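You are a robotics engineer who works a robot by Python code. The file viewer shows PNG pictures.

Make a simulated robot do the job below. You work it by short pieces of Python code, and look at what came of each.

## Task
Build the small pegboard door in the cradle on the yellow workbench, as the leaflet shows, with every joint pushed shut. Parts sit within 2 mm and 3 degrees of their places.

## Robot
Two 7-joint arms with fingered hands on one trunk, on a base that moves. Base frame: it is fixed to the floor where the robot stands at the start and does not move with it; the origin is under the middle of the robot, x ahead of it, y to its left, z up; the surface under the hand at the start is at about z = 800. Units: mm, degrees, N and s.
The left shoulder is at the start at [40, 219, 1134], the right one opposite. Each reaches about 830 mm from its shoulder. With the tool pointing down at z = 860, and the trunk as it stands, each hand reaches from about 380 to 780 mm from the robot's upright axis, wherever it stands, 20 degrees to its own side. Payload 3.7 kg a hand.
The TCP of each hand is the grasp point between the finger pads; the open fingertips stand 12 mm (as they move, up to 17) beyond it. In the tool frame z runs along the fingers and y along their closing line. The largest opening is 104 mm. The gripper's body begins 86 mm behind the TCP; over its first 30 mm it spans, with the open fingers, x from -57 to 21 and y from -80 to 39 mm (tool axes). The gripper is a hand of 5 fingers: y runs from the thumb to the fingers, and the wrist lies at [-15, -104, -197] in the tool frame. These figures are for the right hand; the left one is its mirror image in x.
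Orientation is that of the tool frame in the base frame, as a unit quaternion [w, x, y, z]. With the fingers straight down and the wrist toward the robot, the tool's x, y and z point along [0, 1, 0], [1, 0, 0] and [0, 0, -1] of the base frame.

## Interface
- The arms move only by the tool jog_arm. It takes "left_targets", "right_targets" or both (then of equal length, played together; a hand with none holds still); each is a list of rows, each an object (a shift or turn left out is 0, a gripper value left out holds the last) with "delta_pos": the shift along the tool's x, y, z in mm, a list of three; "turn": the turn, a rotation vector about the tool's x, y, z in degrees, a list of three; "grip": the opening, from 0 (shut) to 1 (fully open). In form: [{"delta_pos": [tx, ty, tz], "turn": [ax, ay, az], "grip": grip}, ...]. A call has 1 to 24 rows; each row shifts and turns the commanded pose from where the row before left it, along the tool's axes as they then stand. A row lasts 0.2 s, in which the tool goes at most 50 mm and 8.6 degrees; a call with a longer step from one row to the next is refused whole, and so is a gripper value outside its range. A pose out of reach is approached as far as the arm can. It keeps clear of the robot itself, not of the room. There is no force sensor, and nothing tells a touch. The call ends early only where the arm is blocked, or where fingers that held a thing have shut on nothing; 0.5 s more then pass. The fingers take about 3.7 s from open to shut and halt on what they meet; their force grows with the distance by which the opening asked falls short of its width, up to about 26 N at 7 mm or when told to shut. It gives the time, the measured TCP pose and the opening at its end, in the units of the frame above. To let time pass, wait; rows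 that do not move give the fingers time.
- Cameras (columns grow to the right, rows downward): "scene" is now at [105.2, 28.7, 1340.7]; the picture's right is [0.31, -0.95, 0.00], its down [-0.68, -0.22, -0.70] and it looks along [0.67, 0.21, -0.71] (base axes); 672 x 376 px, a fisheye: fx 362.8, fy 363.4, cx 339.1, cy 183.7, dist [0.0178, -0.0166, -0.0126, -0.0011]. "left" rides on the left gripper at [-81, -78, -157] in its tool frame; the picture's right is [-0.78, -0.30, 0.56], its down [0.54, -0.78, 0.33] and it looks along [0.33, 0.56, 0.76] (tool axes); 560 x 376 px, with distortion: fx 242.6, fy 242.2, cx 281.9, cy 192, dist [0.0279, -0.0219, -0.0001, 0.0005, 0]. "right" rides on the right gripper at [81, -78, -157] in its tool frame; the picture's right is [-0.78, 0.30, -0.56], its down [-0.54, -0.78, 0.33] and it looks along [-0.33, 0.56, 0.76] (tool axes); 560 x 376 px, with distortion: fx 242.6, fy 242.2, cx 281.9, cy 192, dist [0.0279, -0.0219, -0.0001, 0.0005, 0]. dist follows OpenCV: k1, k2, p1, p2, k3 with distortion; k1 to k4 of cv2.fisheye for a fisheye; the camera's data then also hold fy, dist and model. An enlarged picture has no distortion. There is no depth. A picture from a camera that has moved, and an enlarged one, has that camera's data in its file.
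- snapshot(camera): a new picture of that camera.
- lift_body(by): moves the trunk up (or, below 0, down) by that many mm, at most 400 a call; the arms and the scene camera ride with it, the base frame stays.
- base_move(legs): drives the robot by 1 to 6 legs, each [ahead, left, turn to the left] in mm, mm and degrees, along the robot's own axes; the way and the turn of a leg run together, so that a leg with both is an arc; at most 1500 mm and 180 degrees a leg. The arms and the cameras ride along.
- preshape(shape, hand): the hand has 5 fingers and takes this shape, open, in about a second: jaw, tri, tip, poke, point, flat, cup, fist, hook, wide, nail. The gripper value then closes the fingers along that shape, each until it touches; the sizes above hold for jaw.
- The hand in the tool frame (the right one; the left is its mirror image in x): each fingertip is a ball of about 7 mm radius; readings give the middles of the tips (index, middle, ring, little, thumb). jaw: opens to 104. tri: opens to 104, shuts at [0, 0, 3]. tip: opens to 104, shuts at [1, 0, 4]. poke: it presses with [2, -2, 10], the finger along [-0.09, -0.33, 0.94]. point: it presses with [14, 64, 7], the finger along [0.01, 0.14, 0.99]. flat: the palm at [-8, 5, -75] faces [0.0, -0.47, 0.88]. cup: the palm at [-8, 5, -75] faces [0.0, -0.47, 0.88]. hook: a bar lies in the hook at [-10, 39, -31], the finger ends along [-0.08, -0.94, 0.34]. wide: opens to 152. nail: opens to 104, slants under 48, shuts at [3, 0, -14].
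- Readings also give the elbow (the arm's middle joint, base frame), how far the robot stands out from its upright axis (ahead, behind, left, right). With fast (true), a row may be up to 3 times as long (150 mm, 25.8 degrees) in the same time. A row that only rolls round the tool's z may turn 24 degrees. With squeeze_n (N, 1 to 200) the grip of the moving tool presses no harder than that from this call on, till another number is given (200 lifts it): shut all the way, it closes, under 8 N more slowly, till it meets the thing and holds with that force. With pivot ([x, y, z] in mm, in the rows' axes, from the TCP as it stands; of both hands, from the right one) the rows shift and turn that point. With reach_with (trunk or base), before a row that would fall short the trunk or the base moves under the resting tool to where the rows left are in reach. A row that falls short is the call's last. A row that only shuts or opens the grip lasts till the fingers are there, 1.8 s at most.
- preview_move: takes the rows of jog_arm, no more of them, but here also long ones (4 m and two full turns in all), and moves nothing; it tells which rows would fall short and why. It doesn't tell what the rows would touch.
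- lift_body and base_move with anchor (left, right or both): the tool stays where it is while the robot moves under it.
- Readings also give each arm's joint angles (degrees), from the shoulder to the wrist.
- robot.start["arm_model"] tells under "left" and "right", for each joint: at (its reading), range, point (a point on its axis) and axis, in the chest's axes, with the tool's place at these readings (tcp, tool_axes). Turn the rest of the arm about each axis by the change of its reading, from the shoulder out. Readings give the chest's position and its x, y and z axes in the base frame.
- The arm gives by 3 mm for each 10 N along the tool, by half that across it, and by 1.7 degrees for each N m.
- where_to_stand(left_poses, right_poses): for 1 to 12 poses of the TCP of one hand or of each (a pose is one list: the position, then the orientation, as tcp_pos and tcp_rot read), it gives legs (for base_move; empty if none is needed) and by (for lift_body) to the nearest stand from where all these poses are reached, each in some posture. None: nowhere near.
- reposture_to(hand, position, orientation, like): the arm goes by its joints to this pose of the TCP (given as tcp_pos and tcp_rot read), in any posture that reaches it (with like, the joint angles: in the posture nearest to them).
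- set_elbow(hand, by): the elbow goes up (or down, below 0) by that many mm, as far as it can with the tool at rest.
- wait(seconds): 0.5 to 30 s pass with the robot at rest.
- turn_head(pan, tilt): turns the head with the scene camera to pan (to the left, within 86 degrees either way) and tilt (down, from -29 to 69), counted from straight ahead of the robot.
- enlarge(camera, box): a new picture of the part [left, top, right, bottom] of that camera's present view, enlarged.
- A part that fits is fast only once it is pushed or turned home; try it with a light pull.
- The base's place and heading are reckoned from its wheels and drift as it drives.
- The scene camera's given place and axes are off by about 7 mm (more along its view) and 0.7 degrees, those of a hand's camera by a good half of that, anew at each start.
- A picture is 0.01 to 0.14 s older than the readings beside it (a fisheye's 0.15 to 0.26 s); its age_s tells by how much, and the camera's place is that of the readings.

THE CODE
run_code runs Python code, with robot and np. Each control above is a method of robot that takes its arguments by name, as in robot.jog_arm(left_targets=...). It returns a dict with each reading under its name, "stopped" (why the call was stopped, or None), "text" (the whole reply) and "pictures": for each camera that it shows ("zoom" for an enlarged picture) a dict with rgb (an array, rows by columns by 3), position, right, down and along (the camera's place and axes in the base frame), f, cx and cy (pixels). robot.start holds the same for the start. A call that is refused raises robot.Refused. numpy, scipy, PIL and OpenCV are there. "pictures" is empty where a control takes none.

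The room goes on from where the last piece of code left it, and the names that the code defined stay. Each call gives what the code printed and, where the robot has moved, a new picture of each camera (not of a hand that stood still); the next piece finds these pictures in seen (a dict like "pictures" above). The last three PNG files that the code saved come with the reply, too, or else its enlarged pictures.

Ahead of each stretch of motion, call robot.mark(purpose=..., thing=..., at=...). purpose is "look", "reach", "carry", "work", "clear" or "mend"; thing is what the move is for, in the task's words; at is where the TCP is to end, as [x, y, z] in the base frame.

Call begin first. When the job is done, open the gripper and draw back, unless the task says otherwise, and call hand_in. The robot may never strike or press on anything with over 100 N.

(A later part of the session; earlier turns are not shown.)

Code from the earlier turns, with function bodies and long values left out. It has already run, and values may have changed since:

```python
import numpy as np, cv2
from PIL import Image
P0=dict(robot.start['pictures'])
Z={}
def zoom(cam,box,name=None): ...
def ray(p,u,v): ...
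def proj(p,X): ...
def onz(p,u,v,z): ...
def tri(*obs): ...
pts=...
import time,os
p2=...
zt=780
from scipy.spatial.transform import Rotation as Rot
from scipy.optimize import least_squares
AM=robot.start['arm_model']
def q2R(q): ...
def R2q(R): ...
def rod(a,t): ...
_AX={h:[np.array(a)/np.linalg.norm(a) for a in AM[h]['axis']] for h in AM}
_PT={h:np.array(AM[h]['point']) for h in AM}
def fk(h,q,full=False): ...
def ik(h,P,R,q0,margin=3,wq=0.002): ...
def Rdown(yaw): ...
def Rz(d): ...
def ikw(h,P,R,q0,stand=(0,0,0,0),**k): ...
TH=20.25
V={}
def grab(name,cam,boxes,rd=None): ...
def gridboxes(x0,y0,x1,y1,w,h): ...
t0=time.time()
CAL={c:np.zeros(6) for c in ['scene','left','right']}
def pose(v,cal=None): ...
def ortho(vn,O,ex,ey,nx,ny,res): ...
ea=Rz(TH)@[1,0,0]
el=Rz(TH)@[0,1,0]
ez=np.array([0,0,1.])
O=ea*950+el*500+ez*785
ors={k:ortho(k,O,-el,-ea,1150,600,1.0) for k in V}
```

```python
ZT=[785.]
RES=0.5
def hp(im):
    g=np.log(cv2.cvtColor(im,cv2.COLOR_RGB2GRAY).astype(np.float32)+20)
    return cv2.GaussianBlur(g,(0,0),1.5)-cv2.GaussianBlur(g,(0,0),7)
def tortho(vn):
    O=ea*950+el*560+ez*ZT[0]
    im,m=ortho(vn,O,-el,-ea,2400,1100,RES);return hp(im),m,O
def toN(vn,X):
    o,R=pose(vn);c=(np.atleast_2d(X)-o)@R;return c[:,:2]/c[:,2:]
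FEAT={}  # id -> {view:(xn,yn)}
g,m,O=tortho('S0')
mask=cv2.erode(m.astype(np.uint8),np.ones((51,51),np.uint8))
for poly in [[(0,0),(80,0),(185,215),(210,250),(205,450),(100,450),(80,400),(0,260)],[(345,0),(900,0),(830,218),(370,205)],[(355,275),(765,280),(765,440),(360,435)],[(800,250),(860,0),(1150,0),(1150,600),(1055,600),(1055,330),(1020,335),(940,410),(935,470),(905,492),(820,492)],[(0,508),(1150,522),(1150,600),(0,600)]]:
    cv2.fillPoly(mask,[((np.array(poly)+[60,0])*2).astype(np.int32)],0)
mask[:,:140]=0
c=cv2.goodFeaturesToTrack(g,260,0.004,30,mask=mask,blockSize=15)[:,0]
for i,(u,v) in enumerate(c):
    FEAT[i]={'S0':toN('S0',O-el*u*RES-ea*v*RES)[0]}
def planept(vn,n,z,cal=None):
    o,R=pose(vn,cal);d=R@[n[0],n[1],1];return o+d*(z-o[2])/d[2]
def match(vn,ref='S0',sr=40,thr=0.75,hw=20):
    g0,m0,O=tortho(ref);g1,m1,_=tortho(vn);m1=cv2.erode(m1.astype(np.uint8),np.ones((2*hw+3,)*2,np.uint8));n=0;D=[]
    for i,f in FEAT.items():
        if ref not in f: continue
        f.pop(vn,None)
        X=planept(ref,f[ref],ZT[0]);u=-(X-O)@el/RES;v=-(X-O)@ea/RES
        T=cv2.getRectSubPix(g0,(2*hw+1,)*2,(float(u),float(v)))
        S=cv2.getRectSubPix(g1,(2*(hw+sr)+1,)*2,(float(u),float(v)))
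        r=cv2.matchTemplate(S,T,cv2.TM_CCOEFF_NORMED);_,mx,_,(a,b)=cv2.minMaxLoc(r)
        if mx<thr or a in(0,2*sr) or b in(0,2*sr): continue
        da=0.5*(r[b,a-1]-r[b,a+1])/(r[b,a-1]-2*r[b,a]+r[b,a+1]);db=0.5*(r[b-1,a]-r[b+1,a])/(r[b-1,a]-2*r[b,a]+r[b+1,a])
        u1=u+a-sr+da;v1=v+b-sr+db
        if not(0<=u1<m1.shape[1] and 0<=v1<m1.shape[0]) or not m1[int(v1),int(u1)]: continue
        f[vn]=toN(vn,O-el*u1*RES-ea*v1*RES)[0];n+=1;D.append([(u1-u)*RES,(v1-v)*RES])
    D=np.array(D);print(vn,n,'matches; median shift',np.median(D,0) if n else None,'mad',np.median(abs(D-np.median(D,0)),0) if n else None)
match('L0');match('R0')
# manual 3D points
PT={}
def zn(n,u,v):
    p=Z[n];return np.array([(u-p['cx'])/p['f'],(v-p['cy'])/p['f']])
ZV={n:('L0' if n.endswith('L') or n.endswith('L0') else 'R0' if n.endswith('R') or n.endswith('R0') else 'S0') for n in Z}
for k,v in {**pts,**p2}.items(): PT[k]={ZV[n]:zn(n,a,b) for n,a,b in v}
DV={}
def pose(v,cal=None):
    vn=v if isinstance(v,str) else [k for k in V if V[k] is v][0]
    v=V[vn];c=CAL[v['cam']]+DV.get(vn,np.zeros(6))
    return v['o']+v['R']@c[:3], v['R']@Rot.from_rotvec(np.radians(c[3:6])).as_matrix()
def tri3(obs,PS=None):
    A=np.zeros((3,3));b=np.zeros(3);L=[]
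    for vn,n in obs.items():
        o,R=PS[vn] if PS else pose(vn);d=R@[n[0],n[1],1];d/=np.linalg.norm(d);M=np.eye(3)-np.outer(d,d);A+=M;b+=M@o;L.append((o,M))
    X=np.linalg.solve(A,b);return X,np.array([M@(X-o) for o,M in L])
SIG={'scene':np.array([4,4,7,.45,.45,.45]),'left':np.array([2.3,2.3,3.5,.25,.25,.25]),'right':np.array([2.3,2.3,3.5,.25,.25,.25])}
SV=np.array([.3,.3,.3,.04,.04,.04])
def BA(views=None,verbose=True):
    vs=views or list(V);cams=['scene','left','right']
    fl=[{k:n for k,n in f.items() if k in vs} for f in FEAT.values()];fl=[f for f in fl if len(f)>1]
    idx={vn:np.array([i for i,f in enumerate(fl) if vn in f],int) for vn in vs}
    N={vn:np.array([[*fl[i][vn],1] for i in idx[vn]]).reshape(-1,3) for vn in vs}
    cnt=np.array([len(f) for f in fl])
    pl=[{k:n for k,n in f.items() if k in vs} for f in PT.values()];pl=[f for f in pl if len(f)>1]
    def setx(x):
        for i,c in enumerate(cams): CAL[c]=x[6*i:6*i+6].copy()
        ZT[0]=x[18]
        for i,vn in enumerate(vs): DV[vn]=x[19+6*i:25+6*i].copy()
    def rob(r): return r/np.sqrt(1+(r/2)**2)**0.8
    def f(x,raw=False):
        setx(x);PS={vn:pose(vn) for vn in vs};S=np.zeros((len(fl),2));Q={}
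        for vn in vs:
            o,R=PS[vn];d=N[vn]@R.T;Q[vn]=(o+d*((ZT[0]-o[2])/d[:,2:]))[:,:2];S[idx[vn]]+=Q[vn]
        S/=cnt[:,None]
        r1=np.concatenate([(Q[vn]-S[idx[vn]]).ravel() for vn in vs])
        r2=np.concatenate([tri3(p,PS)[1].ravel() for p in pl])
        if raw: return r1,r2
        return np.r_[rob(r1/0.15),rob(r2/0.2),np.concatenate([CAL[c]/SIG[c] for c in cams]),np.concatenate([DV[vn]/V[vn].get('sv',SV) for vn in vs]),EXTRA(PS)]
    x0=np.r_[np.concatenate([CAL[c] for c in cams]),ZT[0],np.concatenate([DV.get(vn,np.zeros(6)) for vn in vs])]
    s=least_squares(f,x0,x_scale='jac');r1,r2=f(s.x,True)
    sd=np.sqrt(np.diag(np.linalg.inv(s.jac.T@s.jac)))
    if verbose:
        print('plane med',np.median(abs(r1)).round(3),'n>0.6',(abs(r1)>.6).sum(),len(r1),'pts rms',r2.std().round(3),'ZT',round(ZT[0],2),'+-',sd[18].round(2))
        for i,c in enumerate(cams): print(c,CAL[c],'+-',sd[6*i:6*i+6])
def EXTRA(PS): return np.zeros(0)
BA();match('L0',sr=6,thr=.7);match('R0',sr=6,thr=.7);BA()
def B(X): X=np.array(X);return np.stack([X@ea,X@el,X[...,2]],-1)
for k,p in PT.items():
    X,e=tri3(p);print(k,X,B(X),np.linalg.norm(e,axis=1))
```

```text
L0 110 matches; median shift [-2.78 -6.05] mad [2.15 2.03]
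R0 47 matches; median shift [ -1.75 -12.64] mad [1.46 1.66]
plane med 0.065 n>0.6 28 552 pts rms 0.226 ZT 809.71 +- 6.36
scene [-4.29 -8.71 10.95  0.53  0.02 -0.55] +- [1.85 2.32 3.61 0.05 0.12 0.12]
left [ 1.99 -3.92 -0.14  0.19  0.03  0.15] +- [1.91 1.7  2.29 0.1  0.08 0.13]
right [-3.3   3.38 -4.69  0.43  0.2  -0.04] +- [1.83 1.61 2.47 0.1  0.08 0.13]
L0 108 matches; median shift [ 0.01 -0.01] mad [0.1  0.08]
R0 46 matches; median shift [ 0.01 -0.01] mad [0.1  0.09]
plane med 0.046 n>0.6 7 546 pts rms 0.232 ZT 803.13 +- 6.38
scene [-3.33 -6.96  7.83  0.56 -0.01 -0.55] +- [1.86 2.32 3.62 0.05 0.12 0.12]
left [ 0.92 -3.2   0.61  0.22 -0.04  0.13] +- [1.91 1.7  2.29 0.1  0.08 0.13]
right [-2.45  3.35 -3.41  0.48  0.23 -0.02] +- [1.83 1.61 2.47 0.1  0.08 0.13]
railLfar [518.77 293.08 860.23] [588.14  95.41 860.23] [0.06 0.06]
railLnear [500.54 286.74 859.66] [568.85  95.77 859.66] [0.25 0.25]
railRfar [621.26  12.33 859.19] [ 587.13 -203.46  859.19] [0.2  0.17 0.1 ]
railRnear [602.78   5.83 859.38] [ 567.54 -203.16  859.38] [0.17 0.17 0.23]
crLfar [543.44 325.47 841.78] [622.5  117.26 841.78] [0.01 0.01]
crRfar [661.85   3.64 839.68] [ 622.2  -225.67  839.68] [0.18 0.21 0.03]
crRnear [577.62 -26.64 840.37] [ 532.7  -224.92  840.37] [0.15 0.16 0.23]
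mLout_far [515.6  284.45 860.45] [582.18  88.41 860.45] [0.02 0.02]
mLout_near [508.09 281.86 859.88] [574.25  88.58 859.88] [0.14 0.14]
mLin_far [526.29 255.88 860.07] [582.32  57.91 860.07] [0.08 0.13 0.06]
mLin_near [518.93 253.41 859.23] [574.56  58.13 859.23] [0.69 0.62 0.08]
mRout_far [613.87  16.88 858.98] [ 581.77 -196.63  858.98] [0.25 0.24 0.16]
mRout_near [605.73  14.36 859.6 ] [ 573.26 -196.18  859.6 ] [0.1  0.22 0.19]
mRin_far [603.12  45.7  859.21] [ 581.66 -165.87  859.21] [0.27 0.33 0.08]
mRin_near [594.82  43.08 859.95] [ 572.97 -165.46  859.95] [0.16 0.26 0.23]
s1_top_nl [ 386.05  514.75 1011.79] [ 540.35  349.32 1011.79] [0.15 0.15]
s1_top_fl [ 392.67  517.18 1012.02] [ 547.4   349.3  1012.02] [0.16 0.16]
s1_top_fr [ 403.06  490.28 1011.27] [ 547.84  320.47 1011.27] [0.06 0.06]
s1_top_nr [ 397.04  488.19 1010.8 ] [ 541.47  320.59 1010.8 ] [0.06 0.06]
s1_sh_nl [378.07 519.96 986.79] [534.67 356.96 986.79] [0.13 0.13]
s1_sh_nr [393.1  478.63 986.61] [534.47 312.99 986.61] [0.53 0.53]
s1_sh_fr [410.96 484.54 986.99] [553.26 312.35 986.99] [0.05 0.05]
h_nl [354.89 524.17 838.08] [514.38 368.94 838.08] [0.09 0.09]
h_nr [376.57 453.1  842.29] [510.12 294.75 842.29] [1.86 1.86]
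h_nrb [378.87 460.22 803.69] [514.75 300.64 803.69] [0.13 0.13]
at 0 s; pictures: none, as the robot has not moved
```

```python
del PT['h_nr']
def W(a,l,z): return ea*a+el*l+ez*z
LAST=dict(robot.start)
CMD={h:[np.array(LAST[h+'_tcp_pos'],float),q2R(LAST[h+'_tcp_rot'])] for h in ['left','right']}
def meas(h,r=None):
    r=r or LAST;return np.array(r[h+'_tcp_pos'],float),q2R(r[h+'_tcp_rot'])
def upd(r):
    global LAST
    LAST={**LAST,**{k:v for k,v in r.items() if k!='pictures'}};return r
def rv(R): return np.degrees(Rot.from_matrix(R).as_rotvec())
def RV(v): return Rot.from_rotvec(np.radians(v)).as_matrix()
def rows_from(h,poses,grips=None):
    P,R=CMD[h];rows=[]
    for i,(p,r) in enumerate(poses):
        row={'delta_pos':[float(x) for x in R.T@(p-P)],'turn':[float(x) for x in rv(R.T@r)]}
        if grips is not None and grips[i] is not None: row['grip']=float(grips[i])
        rows.append(row);P,R=p,r
    return rows
def ease(n,k=2):
    w=np.array([min(1,(i+1)/(k+1),(n-i)/(k+1)) for i in range(n)]);return np.cumsum(w)/w.sum()
def path(h,wps,n=None,vmax=40,wmax=8.2,k=2):
    from scipy.interpolate import PchipInterpolator
    Ps=[CMD[h][0]]+[np.array(w[0],float) for w in wps];Rs=[CMD[h][1]]+[w[1] for w in wps]
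    d=[max(np.linalg.norm(Ps[i+1]-Ps[i])/vmax,np.linalg.norm(rv(Rs[i].T@Rs[i+1]))/wmax,1e-3) for i in range(len(wps))]
    T=np.r_[0,np.cumsum(d)]
    n=n or int(np.ceil(T[-1]+k))
    f=PchipInterpolator(T,np.array(Ps));out=[]
    for s in ease(n,k)*T[-1]:
        i=min(max(np.searchsorted(T,s)-1,0),len(wps)-1);u=(s-T[i])/d[i]
        out.append((f(s),Rs[i]@RV(u*rv(Rs[i].T@Rs[i+1]))))
    return out
def status(h):
    P,R=meas(h)
    print(h,'t',LAST['time_s'],'bench',B(P),'meas-cmd',B(P-CMD[h][0]),'rot',B(rv(R@CMD[h][1].T)),'gap',LAST[h+'_finger_gap'],'q',LAST[h+'_joint angles'],'chest',LAST['chest position'])
def run(d,grips={},**kw):
    r=upd(robot.jog_arm(**{h+'_targets':rows_from(h,ps,grips.get(h)) for h,ps in d.items()},**kw))
    for h,ps in d.items(): CMD[h]=[ps[-1][0].copy(),ps[-1][1].copy()]
    if r['stopped']: print('STOPPED',r['stopped'],r['text'])
    for h in d: status(h)
    return r
def prev(d):
    r=robot.preview_move(**{h+'_targets':rows_from(h,ps) for h,ps in d.items()});print(r['text']);return r
RB=lambda y: Rdown(TH+y)
S1=W(544,335,1050)
ps=path('left',[(S1,RB(-179.9))]);print(len(ps))
prev({'left':ps})
prev({'left':[(S1*.5+CMD['left'][0]*.5,RB(-100)),(S1,RB(-180)),(W(544,335,965),RB(-180)),(W(544,335,1030),RB(-180)),(W(544,150,1040),RB(-100)),(W(577,-181,1030),RB(0)),(W(577,-181,985),RB(0))]})
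q=np.array(AM['left']['at'])
for p,r in ps[::3]+[ps[-1],(W(544,335,965),RB(-180))]:
    q,e=ikw('left',p,r,q);print(q,round(e,1))
```

```text
22
left hand would fall short: row 18, 19, 20, 21 (row 18: joint 3, 6 at its end (1 is at the shoulder); short by 9.0 mm and 8.0 degrees; another posture of the arm reaches the last pose; with reach_with the robot looks for a place from which the rows are in reach)
left fingertips at the last pose, as now bent (base frame): [[337.0, 487.0, 1050.0], [342.0, 471.0, 1049.0], [347.0, 454.0, 1053.0], [355.0, 441.0, 1072.0], [449.0, 522.0, 1051.0]]
left hand would fall short: row 2, 3, 4, 5, 6, 7 (row 2: joint 3, 6 at its end (1 is at the shoulder); short by 34.0 mm and 32.0 degrees; the last pose is in reach with the trunk moved by -100.0 mm; with reach_with the robot looks for a place from which the rows are in reach)
left fingertips at the last pose, as now bent (base frame): [[660.0, 44.0, 984.0], [655.0, 60.0, 983.0], [650.0, 76.0, 987.0], [642.0, 89.0, 1006.0], [548.0, 9.0, 985.0]]
[  64.87   67.2   -23.82  113.81   75.31 -102.47   30.3 ] 0.0
[ 57.1   70.68 -16.73 106.33  88.   -96.11   3.97] 0.0
[  56.1    68.63  -14.31   94.4    98.76 -101.28  -24.91] 0.0
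[  65.07   66.96  -24.41   80.74  107.23 -110.66  -51.45] 0.0
[ 101.32   69.87  -79.43   67.38  125.29 -112.    -83.52] 0.0
[ 134.24   57.03 -144.     58.19  146.58 -112.   -123.39] 2.9
[ 135.48   57.77 -144.     65.02  134.8  -112.   -143.22] 30.6
[ 135.41   57.79 -144.     68.37  125.87 -112.   -158.08] 41.4
[ 135.41   57.79 -144.     68.38  125.87 -112.   -158.08] 41.4
[ 121.16   54.78 -144.     59.8   128.17 -112.   -166.04] 2.6
at 0 s; pictures: scene
```

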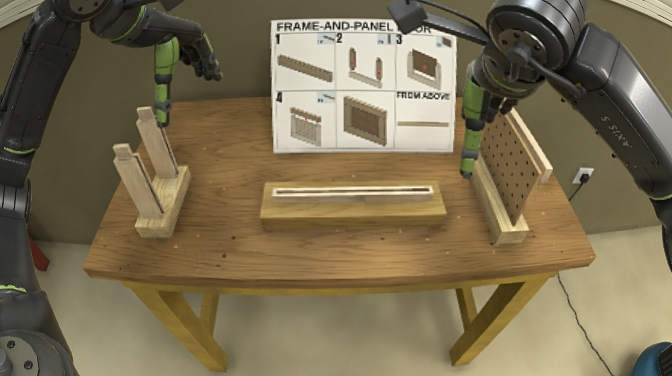

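```python
def ikm(h,P,R,q0,stand=(0,0,0,0),soft=25):
    x,y,th,up=stand;Bm=Rz(th)
    P=Bm.T@(np.array(P,float)-[x,y,0])-np.array([1.6,1.5,1132.9+up]);R=Bm.T@R
    rg=np.array(AM[h]['range']);lo=rg[:,0].copy();hi=rg[:,1].copy();lo[3]=12
    def f(q):
        p,r=fk(h,q);return np.r_[p-P,Rot.from_matrix(r@R.T).as_rotvec()*200,0.002*(np.maximum(0,q-hi+soft)**2+np.maximum(0,lo+soft-q)**2),0.001*(q-q0)]
    def J(q):
        p,r,pts,axs=fk(h,q,True)
        return np.vstack([np.cross(axs,p-pts).T*np.pi/180,axs.T*200*np.pi/180,np.diag(0.004*(np.maximum(0,q-hi+soft)-np.maximum(0,lo+soft-q))),0.001*np.eye(7)])
    s=least_squares(f,q0,jac=J,max_nfev=80)
    m=np.minimum(s.x-lo,hi-s.x)
    return s.x,np.linalg.norm(s.fun[:6]),m.min(),int(m.argmin())+1
def chain(h,poses,stand,q=None):
    q=np.array(AM[h]['at']) if q is None else np.array(q);out=[]
    for p,r in poses:
        q,e,m,j=ikm(h,p,r,q,stand);out.append((int(round(m if e<2 else -e)),j))
    return out,q
pa=[(W(544,335,1050),RB(y)) for y in (-45,-90,-135,-180)]+[(W(544,335,965),RB(-180))]
pb=[(W(577,-181,1030),RB(0)),(W(577,-181,985),RB(0)),(W(577,73,985),RB(0)),(W(650,335,1050),RB(0)),(W(650,335,965),RB(0))]
pc=[(W(544,335,1050),RB(y)) for y in (45,90,135,180)]+[(W(544,335,965),RB(180))]
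for a,l,th in [(0,0,0),(0,0,-10),(0,0,10),(50,0,0),(50,50,0),(0,80,0),(80,0,20),(80,80,20),(80,80,0),(80,0,0)]:
    s=W(a,l,0);st=(s[0],s[1],th,100)
    print((a,l,th),chain('left',pa,st)[0],chain('left',pb,st)[0],chain('left',pc,st)[0])
```

```text
(0, 0, 0) [(26, 6), (21, 6), (10, 6), (2, 6), (6, 7)] [(23, 6), (26, 6), (33, 4), (53, 6), (56, 4)] [(28, 4), (24, 6), (11, 7), (-4, 7), (-4, 7)]
(0, 0, -10) [(22, 6), (19, 6), (16, 6), (6, 7), (5, 7)] [(22, 6), (26, 6), (24, 4), (45, 2), (48, 2)] [(22, 4), (-4, 6), (13, 7), (-1, 7), (-2, 7)]
(0, 0, 10) [(35, 6), (22, 6), (9, 6), (0, 6), (1, 7)] [(19, 2), (19, 2), (36, 6), (51, 6), (62, 6)] [(21, 6), (16, 6), (8, 6), (-12, 7), (-11, 7)]
(50, 0, 0) [(22, 6), (23, 6), (19, 6), (10, 7), (8, 1)] [(22, 6), (26, 6), (22, 4), (42, 4), (43, 4)] [(17, 4), (24, 2), (8, 7), (-5, 7), (-5, 7)]
(50, 50, 0) [(23, 6), (23, 6), (17, 6), (6, 6), (15, 6)] [(22, 6), (25, 2), (26, 4), (38, 4), (39, 4)] [(15, 4), (21, 2), (3, 7), (-9, 7), (-9, 7)]
(0, 80, 0) [(24, 6), (22, 6), (18, 6), (6, 6), (13, 6)] [(17, 2), (17, 2), (33, 6), (49, 4), (50, 4)] [(20, 6), (11, 6), (-2, 7), (-24, 7), (-22, 7)]
(80, 0, 20) [(35, 6), (22, 6), (16, 6), (6, 6), (10, 7)] [(9, 2), (9, 2), (33, 4), (50, 4), (51, 4)] [(21, 6), (17, 6), (4, 7), (-17, 7), (-16, 7)]
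(80, 80, 20) [(33, 4), (23, 6), (21, 6), (11, 6), (16, 6)] [(-9, 2), (-10, 2), (28, 6), (45, 6), (47, 4)] [(22, 6), (18, 6), (-1, 7), (-21, 7), (-20, 7)]
(80, 80, 0) [(20, 4), (23, 6), (16, 6), (9, 6), (17, 6)] [(20, 2), (20, 2), (24, 4), (29, 4), (31, 4)] [(8, 4), (14, 7), (-2, 7), (-12, 7), (-12, 7)]
(80, 0, 0) [(22, 6), (23, 6), (21, 6), (13, 7), (13, 7)] [(22, 6), (25, 6), (16, 4), (35, 4), (36, 4)] [(11, 4), (24, 4), (6, 7), (-5, 7), (-5, 7)]
at 0 s; pictures: none, as the robot has not moved
```

```python
robot.mark(purpose='reach',thing='near stile',at=[float(x) for x in W(544,335,965)])
r=upd(robot.lift_body(by=100));print(r['text'])
for h in CMD: CMD[h]=list(meas(h))
grab('S1','scene',gridboxes(105,110,580,290,110,110))
grab('L1','left',gridboxes(230,40,560,376,150,100),dict(LAST))
grab('R1','right',gridboxes(0,30,330,300,150,100),dict(LAST))
for k in ['S1','L1','R1']: match(k,sr=24)
BA()
for k in ['S1','L1','R1','L0','R0']: match(k,sr=4,thr=.7)
BA()
for k in V: print(k,DV[k],V[k]['o'])
for k in ['L0','L1','R0','R1']:
    P,R=meas(V[k]['cam'],V[k]['rd']);print(k,R.T@(V[k]['o']-P),rv(R.T@V[k]['R']))
```

```text
time_s: 1.8
left_tcp_pos: [434.1, 350.3, 1199.6]
left_tcp_rot: [-0.001, 0.707, 0.707, -0.002]
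left_finger_gap: 103.5
left_shape: jaw
left_fingertips: [[-6.2, 57.6, 3.2], [10.5, 59.3, 3.7], [29.2, 60.0, 0.1], [43.2, 57.1, -19.4], [-0.6, -58.7, 1.4]]
left_joint angles: [66.1, 66.5, -24.4, 115.3, 74.0, -104.6, 33.9]
left_elbow: [169.9, 507.9, 1202.1]
right_tcp_pos: [493.3, -12.2, 1172.5]
right_tcp_rot: [-0.001, 0.707, 0.707, -0.002]
right_finger_gap: 103.5
right_shape: jaw
right_fingertips: [[5.8, 58.3, 2.8], [-11.3, 59.0, 4.3], [-27.7, 59.0, 0.6], [-43.1, 57.3, -19.6], [0.0, -58.6, 1.4]]
right_joint angles: [88.8, 15.5, -62.2, 101.4, -125.0, 109.5, -109.5]
right_elbow: [354.0, -287.6, 1239.3]
trunk travel left (down, up): [-471.0, 0.0]
robot x, y, heading: [-0.5, -0.2, 0.2]
stands out: [569.0, 287.0, 586.0, 351.0]
chest position: [2.8, 2.6, 1233.8]
chest axes: [[1.0, 0.0, -0.0028], [0.0, 1.0, -0.0017], [0.0028, 0.0017, 1.0]]
head pan, tilt: [17.8, 45.5]
S1 165 matches; median shift [-0.03  0.49] mad [0.3  0.18]
L1 130 matches; median shift [-0.3   0.09] mad [0.26 0.21]
R1 54 matches; median shift [ 0.14 -1.69] mad [0.2  0.16]
plane med 0.065 n>0.6 52 1350 pts rms 0.129 ZT 803.43 +- 2.37
scene [-3.81 -7.51  7.19  0.52  0.06 -0.52] +- [1.75 1.59 2.25 0.03 0.12 0.12]
left [ 1.13 -3.17  1.42  0.26  0.02  0.19] +- [1.6  1.59 2.16 0.09 0.06 0.12]
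right [-2.22  3.39 -3.84  0.36  0.22 -0.07] +- [1.62 1.6  2.13 0.1  0.06 0.12]
S1 164 matches; median shift [-0.01 -0.03] mad [0.12 0.11]
L1 127 matches; median shift [-0.01 -0.02] mad [0.08 0.07]
R1 52 matches; median shift [-0.01  0.02] mad [0.09 0.08]
L0 108 matches; median shift [-0.01 -0.04] mad [0.1  0.06]
R0 45 matches; median shift [0.   0.03] mad [0.07 0.09]
plane med 0.052 n>0.6 14 1336 pts rms 0.128 ZT 803.12 +- 2.37
scene [-3.54 -7.5   7.    0.52  0.03 -0.56] +- [1.75 1.59 2.25 0.03 0.12 0.12]
left [ 1.13 -3.02  1.38  0.24  0.    0.15] +- [1.6  1.59 2.16 0.09 0.06 0.12]
right [-2.19  3.28 -3.75  0.38  0.21 -0.1 ] +- [1.62 1.6  2.13 0.1  0.06 0.12]
S0 [-0.06  0.26  0.43  0.01 -0.   -0.01] [ 105.2   28.7 1340.7]
L0 [-0.37 -0.03 -0.76 -0.    0.02 -0.02] [ 356.9  269.7 1258.6]
R0 [-0.07 -0.13  0.11  0.04  0.03  0.05] [ 415.4   69.  1234.3]
S1 [ 0.04 -0.3  -0.42 -0.    0.    0.01] [ 106.6   29.  1441. ]
L1 [ 0.39 -0.02  0.77  0.01 -0.02  0.03] [ 356.1  270.4 1358.6]
R1 [ 0.04  0.18 -0.14 -0.03 -0.02 -0.05] [ 416.5   69.1 1332.4]
L0 [ -80.42  -77.32 -157.58] [ -38.7   -38.48 -143.55]
L1 [ -80.12  -78.67 -158.55] [ -38.69  -38.53 -143.62]
R0 [  81.3   -78.35 -160.18] [-38.75  38.44 143.56]
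R1 [  81.07  -77.48 -159.69] [-38.7   38.6  143.62]
at 2 s; pictures: scene, right, left, 085_zoom.png, 086_zoom.png, 087_zoom.png
```

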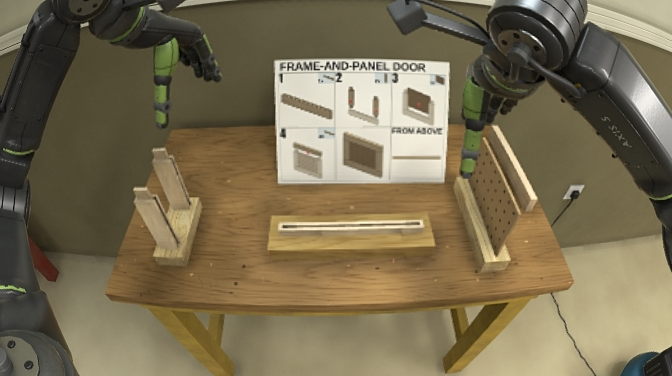

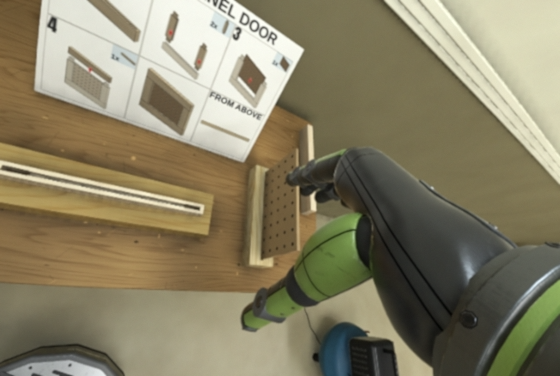

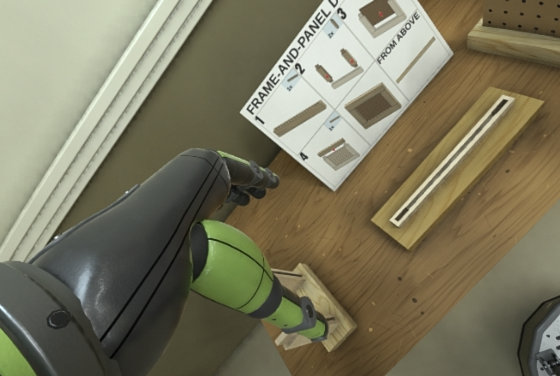

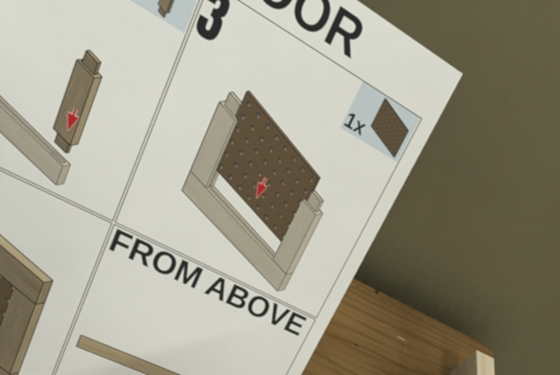

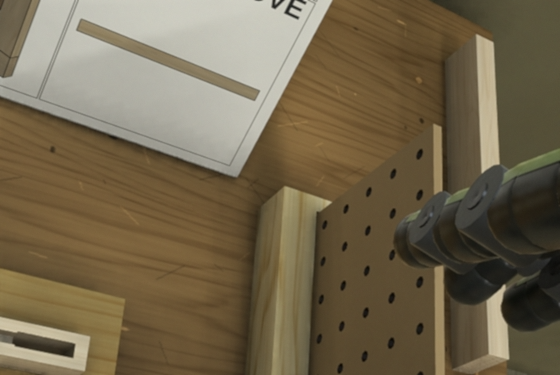

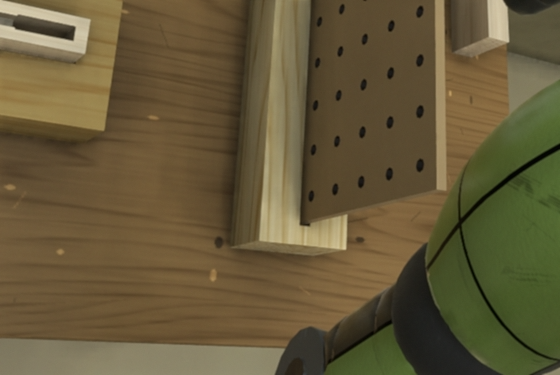

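```python
SV=np.array([.5,.5,.5,.05,.05,.05])
INTR={c:{k:P0[c][k] for k in ['f','fy','cx','cy','dist','model']} for c in P0}
SIZE={'scene':(672,376),'left':(560,376),'right':(560,376)}
def snap(name,cam,Xs,zoomf=6):
    if name in V: o,R=V[name]['o'],V[name]['R']
    else:
        p=robot.snapshot(camera=cam)['pictures'][cam];o=p['position'];R=np.stack([p['right'],p['down'],p['along']],1)
    c=CAL[cam];o=o+R@c[:3];R=R@RV(c[3:]);p=dict(INTR[cam],position=o,right=R[:,0],down=R[:,1],along=R[:,2])
    Wd,H=SIZE[cam];w,h=(Wd/zoomf,H/zoomf) if cam!='scene' else (560/zoomf,560/zoomf);bx=[]
    for (u,v),X in zip(proj(p,Xs),np.atleast_2d(Xs)):
        if (X-o)@R[:,2]<=0 or not(-20<u<Wd+20 and -20<v<H+20): print('out of view',name,B(X),round(u),round(v));continue
        x=np.clip(u-w/2,0,Wd-w);y=np.clip(v-h/2,0,H-h);bx.append([x,y,x+w,y+h])
    if bx: grab(name,cam,bx,dict(LAST))
VC={}
def virt(key,vn,X,half=35,n=500,up=None):
    v=V[vn];o,R=pose(vn);z=np.array(X)-o;D=np.linalg.norm(z);z/=D
    x=np.cross(z,ez if up is None else up);x/=np.linalg.norm(x);y=np.cross(z,x);Rv=R.T@np.stack([x,y,z],1);f=n/2/half*D
    I,J=np.meshgrid(np.arange(n),np.arange(n));c=np.stack([(I-n/2)/f,(J-n/2)/f,np.ones_like(I)],-1)@Rv.T
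    xn=c[...,0]/c[...,2];yn=c[...,1]/c[...,2];out=np.zeros((n,n,3),np.uint8);best=np.zeros((n,n))
    for t in v['tiles']:
        u=xn*t['f']+t['cx'];w=yn*t['f']+t['cy'];H,Wd=t['rgb'].shape[:2]
        m=np.minimum(np.minimum(u,Wd-1-u),np.minimum(w,H-1-w));sc=(m>1)*(t['f']+0.5*max(m[n//2,n//2],0))
        s=sc>best
        if s.any():
            im=cv2.remap(t['rgb'],u.astype(np.float32),w.astype(np.float32),cv2.INTER_CUBIC);out[s]=im[s];best[s]=sc[s]
    VC[key]=dict(vn=vn,Rv=Rv,f=f,n=n,im=out,off=(0,0));return VC[key]
def vproj(key,X):
    c=VC[key];o,R=pose(c['vn']);p=(np.atleast_2d(X)-o)@R@c['Rv'];return p[:,:2]/p[:,2:]*c['f']+c['n']/2
def vN(key,u,v):
    c=VC[key];u-=c['off'][0];v-=c['off'][1];d=c['Rv']@[(u-c['n']/2)/c['f'],(v-c['n']/2)/c['f'],1];return d[:2]/d[2]
def sheet(keys,edges=None,cols=3,fn='v.png',stretch=True):
    ims=[]
    for i,k in enumerate(keys):
        c=VC[k];im=c['im'].copy()
        if stretch:
            lo,hi=np.percentile(im[im.sum(2)>0],[0.5,99.8]) if im.any() else (0,255);im=np.clip((im-lo)/(hi-lo)*255,0,255).astype(np.uint8)
        for E,col in (edges or []):
            for e in (E(c['vn']) if callable(E) else E):
                p=vproj(k,np.array(e[:2]))
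                if abs(p).max()<2e4: cv2.line(im,tuple(int(x) for x in np.round(p[0]*16)),tuple(int(x) for x in np.round(p[1]*16)),col,1,cv2.LINE_AA,4)
        cv2.putText(im,k+' '+c['vn'],(5,15),0,0.5,(255,0,0),1);c['off']=((i%cols)*c['n'],(i//cols)*c['n']);ims.append(im)
    cols=min(cols,len(ims))
    while len(ims)%cols: ims.append(np.zeros_like(ims[0]))
    Image.fromarray(np.vstack([np.hstack(ims[i:i+cols]) for i in range(0,len(ims),cols)])).save(fn)
def boxE(lo,hi,T=None,vn=None):
    # edges of a box in part axes; T=(P,R); with vn only edges of faces turned to that view
    P,R=T if T is not None else (np.zeros(3),np.stack([ea,el,ez],1));b=np.array([lo,hi],float);E=[]
    o=R.T@(pose(vn)[0]-P) if vn else None
    for ax in range(3):
        j,k=[(1,2),(0,2),(0,1)][ax]
        for sj in (0,1):
            for sk in (0,1):
                if vn and not((o[j]-b[sj,j])*(2*sj-1)>0 or (o[k]-b[sk,k])*(2*sk-1)>0): continue
                p=np.zeros((2,3));p[:,ax]=b[:,ax];p[:,j]=b[sj,j];p[:,k]=b[sk,k];E.append(p@R.T+P)
    return E
BA(verbose=False)
snap('S1','scene',[W(544,335,990),W(650,335,990),W(590,335,840),W(577,73,860),W(577,-181,860)])
virt('a','S0',W(544,335,995),40);virt('b','S1',W(544,335,995),40);virt('c','L0',W(544,335,995),40)
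virt('d','S0',W(650,335,995),40);virt('e','S1',W(650,335,995),40);virt('f','S1',W(595,335,840),75)
sheet('abcdef')
```

```text
at 2 s; pictures: v.png
```

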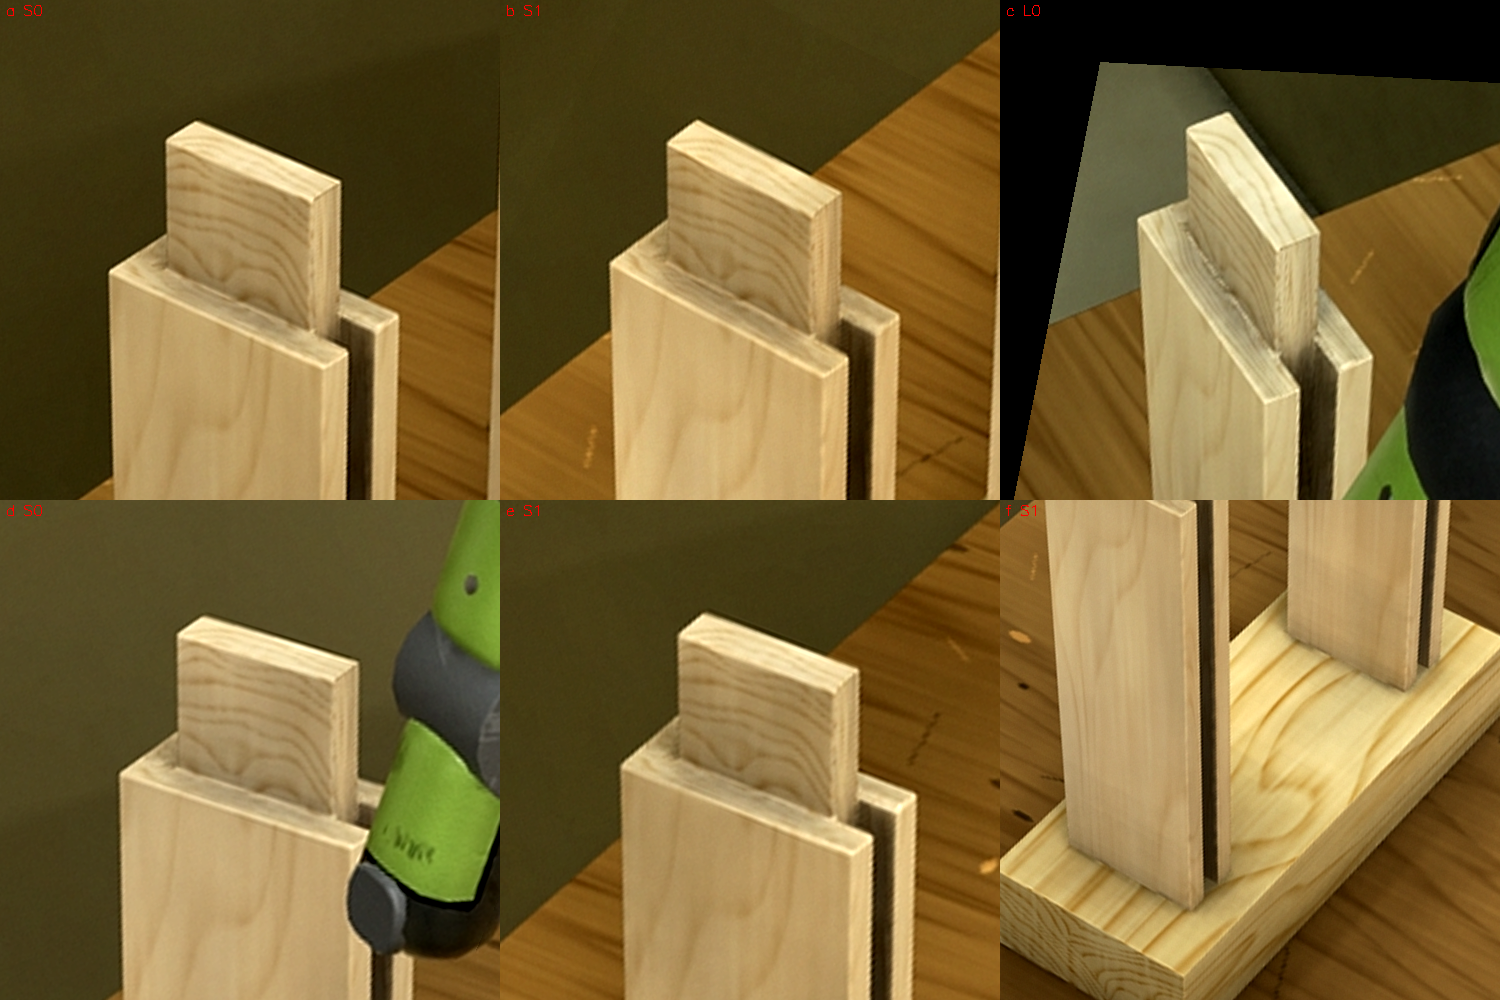

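```python
def ob(key,u,v): return (VC[key]['vn'],vN(key,u,v))
def rayres(X,o_):
    vn,n=o_;o,R=pose(vn);c=R.T@(X-o);d=np.array([n[0],n[1],1]);d/=np.linalg.norm(d);return c-d*(d@c)
BB=np.stack([ea,el,ez],1)
def stile_pt(name,D):
    T,Wd,t,w,ht,H=D
    lev,c=name.split('_');sa={'n':-1,'f':1}[c[0]];sl={'l':1,'r':-1}[c[1]]
    return np.array({'top':[sa*t/2,sl*w/2,ht],'sh':[sa*T/2,sl*Wd/2,0],'bs':[sa*T/2,sl*Wd/2,-H],'tip':[sa*t/2,sl*w/2,-H-ht]}[lev])
OBS1=[('top_nl',ob('a',166,139)),('top_fl',ob('a',197,120.5)),('top_fr',ob('a',341,181)),('top_nr',ob('a',312,202)),('sh_nl',ob('a',109,271)),('sh_nr',ob('a',323,369)),('sh_fr',ob('a',399,315)),
('top_nl',ob('b',667,142)),('top_fl',ob('b',697,120)),('top_fr',ob('b',841,190)),('top_nr',ob('b',812,214)),('sh_nl',ob('b',610,264)),('sh_nr',ob('b',823,380)),('sh_fr',ob('b',899,316)),
('top_nl',ob('c',1186,128)),('top_fl',ob('c',1228,111)),('top_fr',ob('c',1319,233)),('top_nr',ob('c',1280,251)),('sh_nl',ob('c',1137,217)),('sh_nr',ob('c',1267,405)),('sh_fr',ob('c',1372,355)),
('bs_nl',ob('f',1067,846)),('bs_nr',ob('f',1190,911))]
OBS2=[('top_nl',ob('d',177,632)),('top_fl',ob('d',204,615)),('top_fr',ob('d',358,661)),('top_nr',ob('d',333,681)),('sh_nl',ob('d',119,773)),
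('top_nl',ob('e',678,632)),('top_fl',ob('e',704,612)),('top_fr',ob('e',859,667)),('top_nr',ob('e',834,689)),('sh_nl',ob('e',620,765)),('sh_nr',ob('e',851,857)),('sh_fr',ob('e',917,794)),
('bs_nl',ob('f',1288,634)),('bs_nr',ob('f',1407,692))]
def fit2():
    def f(x):
        r=[]
        for i,O in enumerate([OBS1,OBS2]):
            P=W(x[6+3*i],x[7+3*i],x[12]);R=Rz(x[8+3*i])@BB
            r+=[rayres(P+R@stile_pt(n,x[:6]),o) for n,o in O]
        return np.concatenate(r)
    s=least_squares(f,[20,45,7,29,25,150,544,335,0,650,335,0,987]);print(s.x,s.fun.std().round(3));return s.x
xs=fit2()
for k,p in PT.items():
    X,e=tri3(p);print(k,B(X))
```

```text
[ 19.42  44.47   7.41  29.38  25.21 148.86 544.08 334.46  -0.12 654.23 334.29  -0.11 986.84] 0.171
railLfar [587.25  95.13 861.29]
railLnear [568.01  95.5  860.73]
railRfar [ 586.19 -203.1   860.38]
railRnear [ 566.65 -202.79  860.58]
crLfar [621.51 116.91 842.86]
crRfar [ 621.14 -225.26  840.92]
crRnear [ 531.85 -224.51  841.66]
mLout_far [581.31  88.15 861.51]
mLout_near [573.39  88.33 860.95]
mLin_far [581.48  57.71 861.11]
mLin_near [573.74  57.94 860.28]
mRout_far [ 580.84 -196.29  860.17]
mRout_near [ 572.36 -195.83  860.79]
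mRin_far [ 580.75 -165.59  860.38]
mRin_near [ 572.08 -165.18  861.12]
s1_top_nl [ 539.75  348.52 1012.41]
s1_top_fl [ 546.77  348.5  1012.64]
s1_top_fr [ 547.2   319.73 1011.92]
s1_top_nr [ 540.85  319.86 1011.45]
s1_sh_nl [534.07 356.14 987.46]
s1_sh_nr [533.84 312.27 987.32]
s1_sh_fr [552.58 311.62 987.7 ]
h_nl [513.72 368.01 839.1 ]
h_nrb [514.04 299.85 804.83]
at 2 s; pictures: none, as the robot has not moved
```

```python
ps=path('left',[(W(544,300,1075),RB(-120)),(W(544,336,1040),RB(-180))]);print(len(ps))
prev({'left':ps+[(W(544,336,965),RB(-180)),(W(544,336,1000),RB(-180))]})
print(chain('left',ps,(0,0,0,100)))
w=robot.where_to_stand(left_poses=[[*map(float,p),*R2q(r)] for p,r in [(W(544,336,1040),RB(-180)),(W(544,336,965),RB(-180)),(W(577,-181,1030),RB(0)),(W(654,335,1040),RB(0))]]);print(w['text'])
```

```text
22
every row is in reach
left fingertips at the last pose, as now bent (base frame): [[337.0, 488.0, 1000.0], [342.0, 472.0, 999.0], [347.0, 455.0, 1003.0], [355.0, 442.0, 1022.0], [449.0, 523.0, 1001.0]]
([(23, 6), (27, 6), (33, 6), (37, 6), (38, 6), (38, 6), (35, 6), (32, 6), (27, 6), (23, 6), (22, 6), (22, 6), (19, 6), (15, 6), (12, 6), (9, 6), (7, 6), (5, 6), (4, 6), (3, 6), (3, 6), (2, 6)], array([ 113.94,   56.94, -135.01,   58.85,  123.49, -112.54, -165.09]))
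legs: [[150.0, 0.0, 0.0]]
by: 0.0
at 2 s; pictures: scene
```

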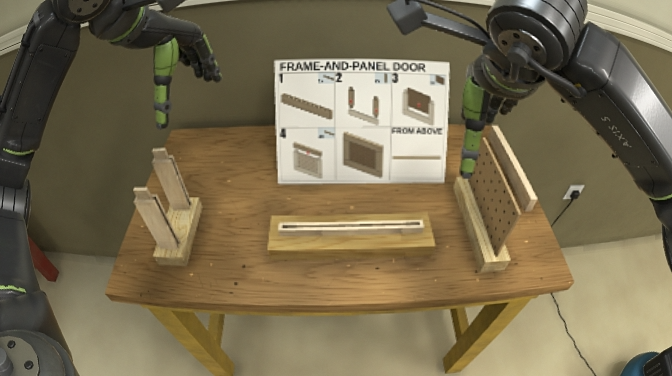

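```python
robot.mark(purpose='reach',thing='near stile',at=[float(x) for x in W(544,335,965)])
r=upd(robot.base_move(legs=[[85,35,0]]));print(r['text'])
r=upd(robot.preshape(shape='tri',hand='left'));print(r['left_fingertips'],r['left_tcp_pos'],r['left_finger_gap'])
for h in CMD: CMD[h]=list(meas(h))
for v in V.values(): v['st']=0
ST={0:np.zeros(3),1:np.zeros(3)};CUR=[1]
def pose(v,cal=None):
    vn=v if isinstance(v,str) else [k for k in V if V[k] is v][0]
    v=V[vn];c=CAL[v['cam']]+DV.get(vn,np.zeros(6));s=ST[v.setdefault('st',CUR[0])];Q=Rz(s[2]);C=np.array([560,150,0.])
    return Q@(v['o']+v['R']@c[:3]-C)+C+[s[0],s[1],0], Q@v['R']@Rot.from_rotvec(np.radians(c[3:6])).as_matrix()
def BA(views=None,verbose=True):
    vs=views or list(V);cams=['scene','left','right'];sts=[k for k in ST if k!=CUR[0]]
    fl=[{k:n for k,n in f.items() if k in vs} for f in FEAT.values()];fl=[f for f in fl if len(f)>1]
    idx={vn:np.array([i for i,f in enumerate(fl) if vn in f],int) for vn in vs}
    N={vn:np.array([[*fl[i][vn],1] for i in idx[vn]]).reshape(-1,3) for vn in vs}
    cnt=np.array([len(f) for f in fl])
    pl=[{k:n for k,n in f.items() if k in vs} for f in PT.values()];pl=[f for f in pl if len(f)>1]
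    n0=19+6*len(vs)
    def setx(x):
        for i,c in enumerate(cams): CAL[c]=x[6*i:6*i+6].copy()
        ZT[0]=x[18]
        for i,vn in enumerate(vs): DV[vn]=x[19+6*i:25+6*i].copy()
        for i,k in enumerate(sts): ST[k]=x[n0+3*i:n0+3*i+3].copy()
    def rob(r): return r/np.sqrt(1+(r/2)**2)**0.8
    def f(x,raw=False):
        setx(x);PS={vn:pose(vn) for vn in vs};S=np.zeros((len(fl),2));Q={}
        for vn in vs:
            o,R=PS[vn];d=N[vn]@R.T;Q[vn]=(o+d*((ZT[0]-o[2])/d[:,2:]))[:,:2];S[idx[vn]]+=Q[vn]
        S/=cnt[:,None]
        r1=np.concatenate([(Q[vn]-S[idx[vn]]).ravel() for vn in vs])
        r2=np.concatenate([tri3(p,PS)[1].ravel() for p in pl])
        if raw: return r1,r2
        return np.r_[rob(r1/0.15),rob(r2/0.25),np.concatenate([CAL[c]/SIG[c] for c in cams]),np.concatenate([DV[vn]/V[vn].get('sv',SV) for vn in vs]),np.concatenate([ST[k]/[30,30,3] for k in sts]),EXTRA(PS)]
    x0=np.r_[np.concatenate([CAL[c] for c in cams]),ZT[0],np.concatenate([DV.get(vn,np.zeros(6)) for vn in vs]),np.concatenate([ST[k] for k in sts])]
    s=least_squares(f,x0,x_scale='jac',max_nfev=15,ftol=1e-5);r1,r2=f(s.x,True)
    sd=np.sqrt(np.diag(np.linalg.inv(s.jac.T@s.jac)))
    if verbose:
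        print('plane med',np.median(abs(r1)).round(3),'n>0.6',(abs(r1)>.6).sum(),len(r1),'pts rms',r2.std().round(3),'ZT',round(ZT[0],2),'+-',sd[18].round(2),'ST',ST)
        for i,c in enumerate(cams): print(c,CAL[c],'+-',sd[6*i:6*i+6])
def prune(th=0.6):
    n=0
    for f in FEAT.values():
        if len(f)<2: continue
        Q={k:planept(k,x,ZT[0]) for k,x in f.items()};m=np.median(list(Q.values()),0)
        bad=[k for k in Q if np.linalg.norm(Q[k]-m)>th]
        if 'S0' in bad: bad=[k for k in Q if k!='S0']
        for k in bad: del f[k];n+=1
    return n
grab('S2','scene',gridboxes(95,130,590,330,125,125))
match('S2',sr=30);BA();match('S2',sr=4,thr=.7);print(prune());BA()
xs=fit2()
```

```text
time_s: 3.6
left_tcp_pos: [520.1, 386.5, 1201.4]
left_tcp_rot: [-0.001, 0.707, 0.707, -0.002]
left_finger_gap: 103.5
left_shape: jaw
left_fingertips: [[-6.2, 57.6, 3.2], [10.5, 59.3, 3.7], [29.2, 60.0, 0.1], [43.2, 57.1, -19.4], [-0.6, -58.7, 1.4]]
left_joint angles: [66.4, 66.4, -24.4, 115.2, 74.0, -104.8, 34.0]
left_elbow: [255.0, 541.1, 1198.4]
right_tcp_pos: [576.9, 25.4, 1172.5]
right_tcp_rot: [-0.001, 0.707, 0.707, -0.002]
right_finger_gap: 103.5
right_shape: jaw
right_fingertips: [[5.8, 58.3, 2.8], [-11.3, 59.0, 4.3], [-27.7, 59.0, 0.6], [-43.1, 57.3, -19.6], [0.0, -58.6, 1.4]]
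right_joint angles: [88.9, 15.5, -62.1, 101.6, -124.9, 109.7, -109.3]
right_elbow: [437.0, -250.1, 1237.1]
trunk travel left (down, up): [-471.0, 0.0]
robot x, y, heading: [85.1, 33.5, -0.2]
stands out: [569.0, 286.0, 586.0, 350.0]
chest position: [91.2, 39.6, 1233.0]
chest axes: [[1.0, 0.0003, -0.0039], [-0.0003, 1.0, -0.0023], [0.0039, 0.0023, 1.0]]
head pan, tilt: [17.8, 45.5]
[[-8.8, 57.6, 2.6], [8.9, 58.6, 3.9], [25.3, -7.4, -52.8], [35.9, -8.9, -57.1], [-0.6, -58.7, 1.4]] [518.4, 385.6, 1201.2] 101.9
S2 165 matches; median shift [-0.12 -1.5 ] mad [0.23 0.12]
plane med 0.06 n>0.6 24 1666 pts rms 0.129 ZT 804.96 +- 2.8 ST {0: array([0.92, 0.22, 0.01]), 1: array([0., 0., 0.])}
scene [-3.67 -7.72  7.87  0.51  0.03 -0.56] +- [1.77 1.64 2.37 0.04 0.12 0.12]
left [ 1.43 -3.12  1.12  0.23 -0.    0.15] +- [1.63 1.6  2.18 0.1  0.07 0.13]
right [-2.37  3.19 -4.1   0.37  0.21 -0.11] +- [1.64 1.61 2.16 0.1  0.07 0.13]
S2 163 matches; median shift [0.02 0.02] mad [0.1  0.09]
33
plane med 0.05 n>0.6 0 1590 pts rms 0.129 ZT 803.77 +- 2.8 ST {0: array([0.84, 0.03, 0.02]), 1: array([0., 0., 0.])}
scene [-3.48 -7.42  7.36  0.51  0.01 -0.57] +- [1.77 1.64 2.37 0.04 0.12 0.12]
left [ 1.26 -2.95  1.24  0.21 -0.    0.13] +- [1.63 1.6  2.18 0.1  0.07 0.13]
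right [-2.2   3.15 -3.86  0.38  0.19 -0.13] +- [1.64 1.61 2.16 0.1  0.07 0.13]
[ 19.45  44.53   7.42  29.42  25.24 149.05 544.8  334.7   -0.08 655.09 334.61  -0.08 986.41] 0.17
at 4 s; pictures: scene, right, left, 106_zoom.png, 107_zoom.png, 108_zoom.png
```

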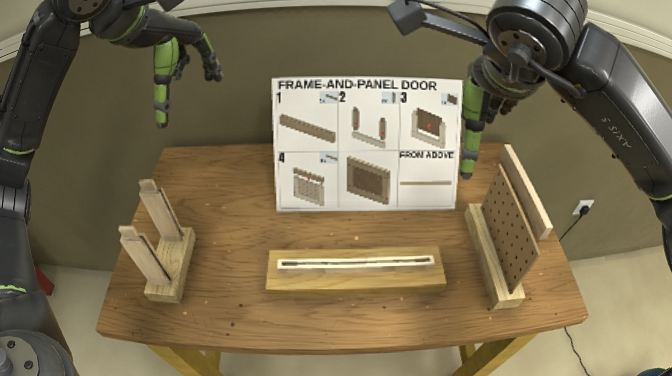

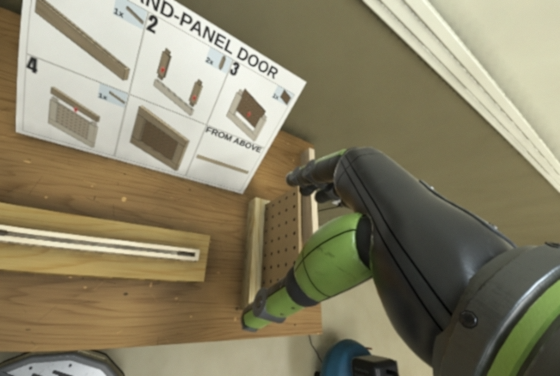

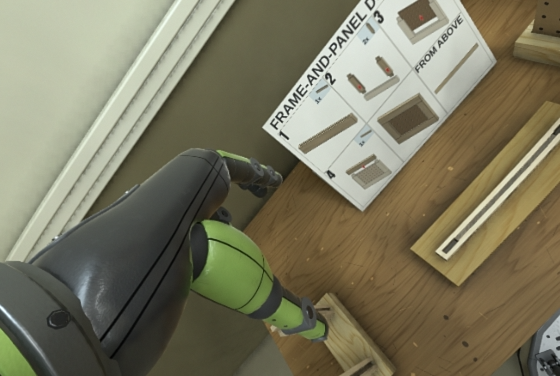

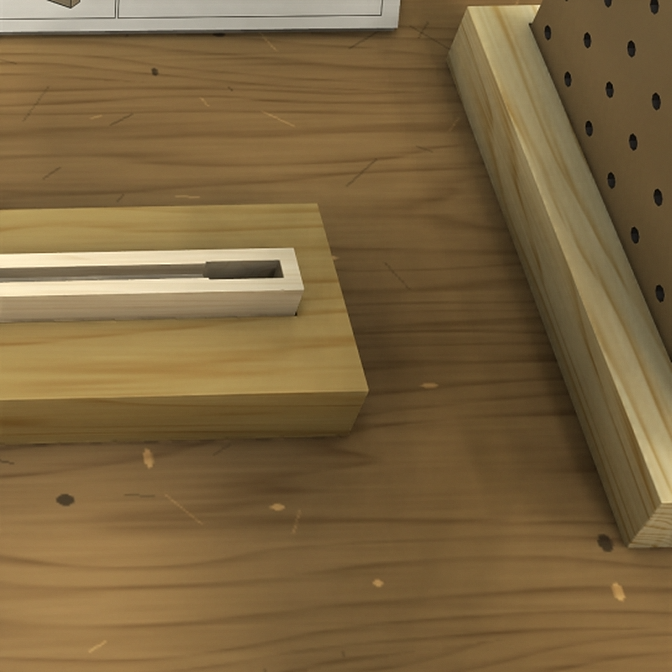

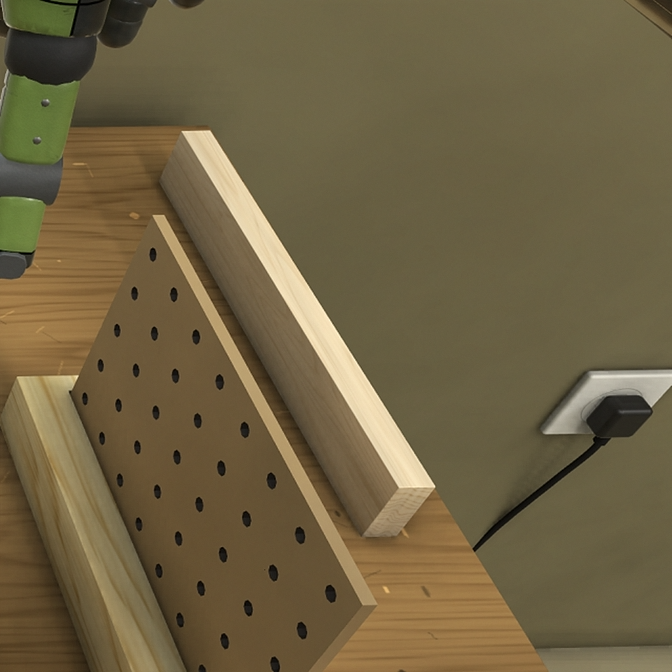

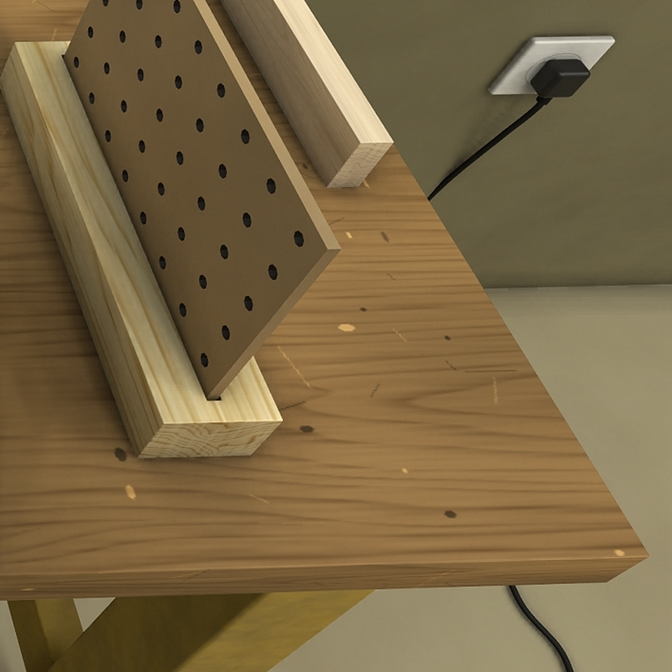

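```python
CMD['left']=[np.array([519.2,386,1201.0]),Rdown(0)]
CMD['right']=[np.array([577.6,24.5,1172.7]),Rdown(0)]
psL=path('left',[(W(548,335,1090),RB(-120)),(W(544.8,334.7,1040),RB(-180))])
psR=path('right',[(W(550,-400,1050),RB(90))],n=len(psL))
prev({'left':psL,'right':psR})
st=(89.6,38,0,100)
print(chain('left',psL[::3],st));print(chain('right',psR[::3],st))
```

```text
right hand would fall short: row 11, 12, 13, 14, 15, 16, 17, 18, 19, 20, 21, 22 (row 11: joint 7 at its end (1 is at the shoulder); short by 12.0 mm and 5.0 degrees; another posture of the arm reaches the last pose; with reach_with the robot looks for a place from which the rows are in reach)
left fingertips at the last pose, as now bent (base frame): [[336.0, 490.0, 1039.0], [341.0, 472.0, 1038.0], [409.0, 480.0, 1094.0], [415.0, 471.0, 1099.0], [449.0, 522.0, 1039.0]]
right fingertips at the last pose, as now bent (base frame): [[627.0, -134.0, 1050.0], [642.0, -127.0, 1049.0], [658.0, -121.0, 1053.0], [673.0, -118.0, 1072.0], [673.0, -241.0, 1051.0]]
([(23, 6), (23, 6), (22, 6), (19, 6), (10, 6), (20, 6), (20, 6), (16, 7)], array([ -32.91,  118.39,    9.34,   91.04,  131.27,  -98.82, -156.19]))
([(23, 6), (33, 6), (26, 7), (-2, 7), (-30, 7), (-55, 7), (-4, 7), (-7, 7)], array([  75.42,   25.77,  -44.1 ,   46.71,  -89.79,  109.17, -267.08]))
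at 4 s; pictures: scene
```

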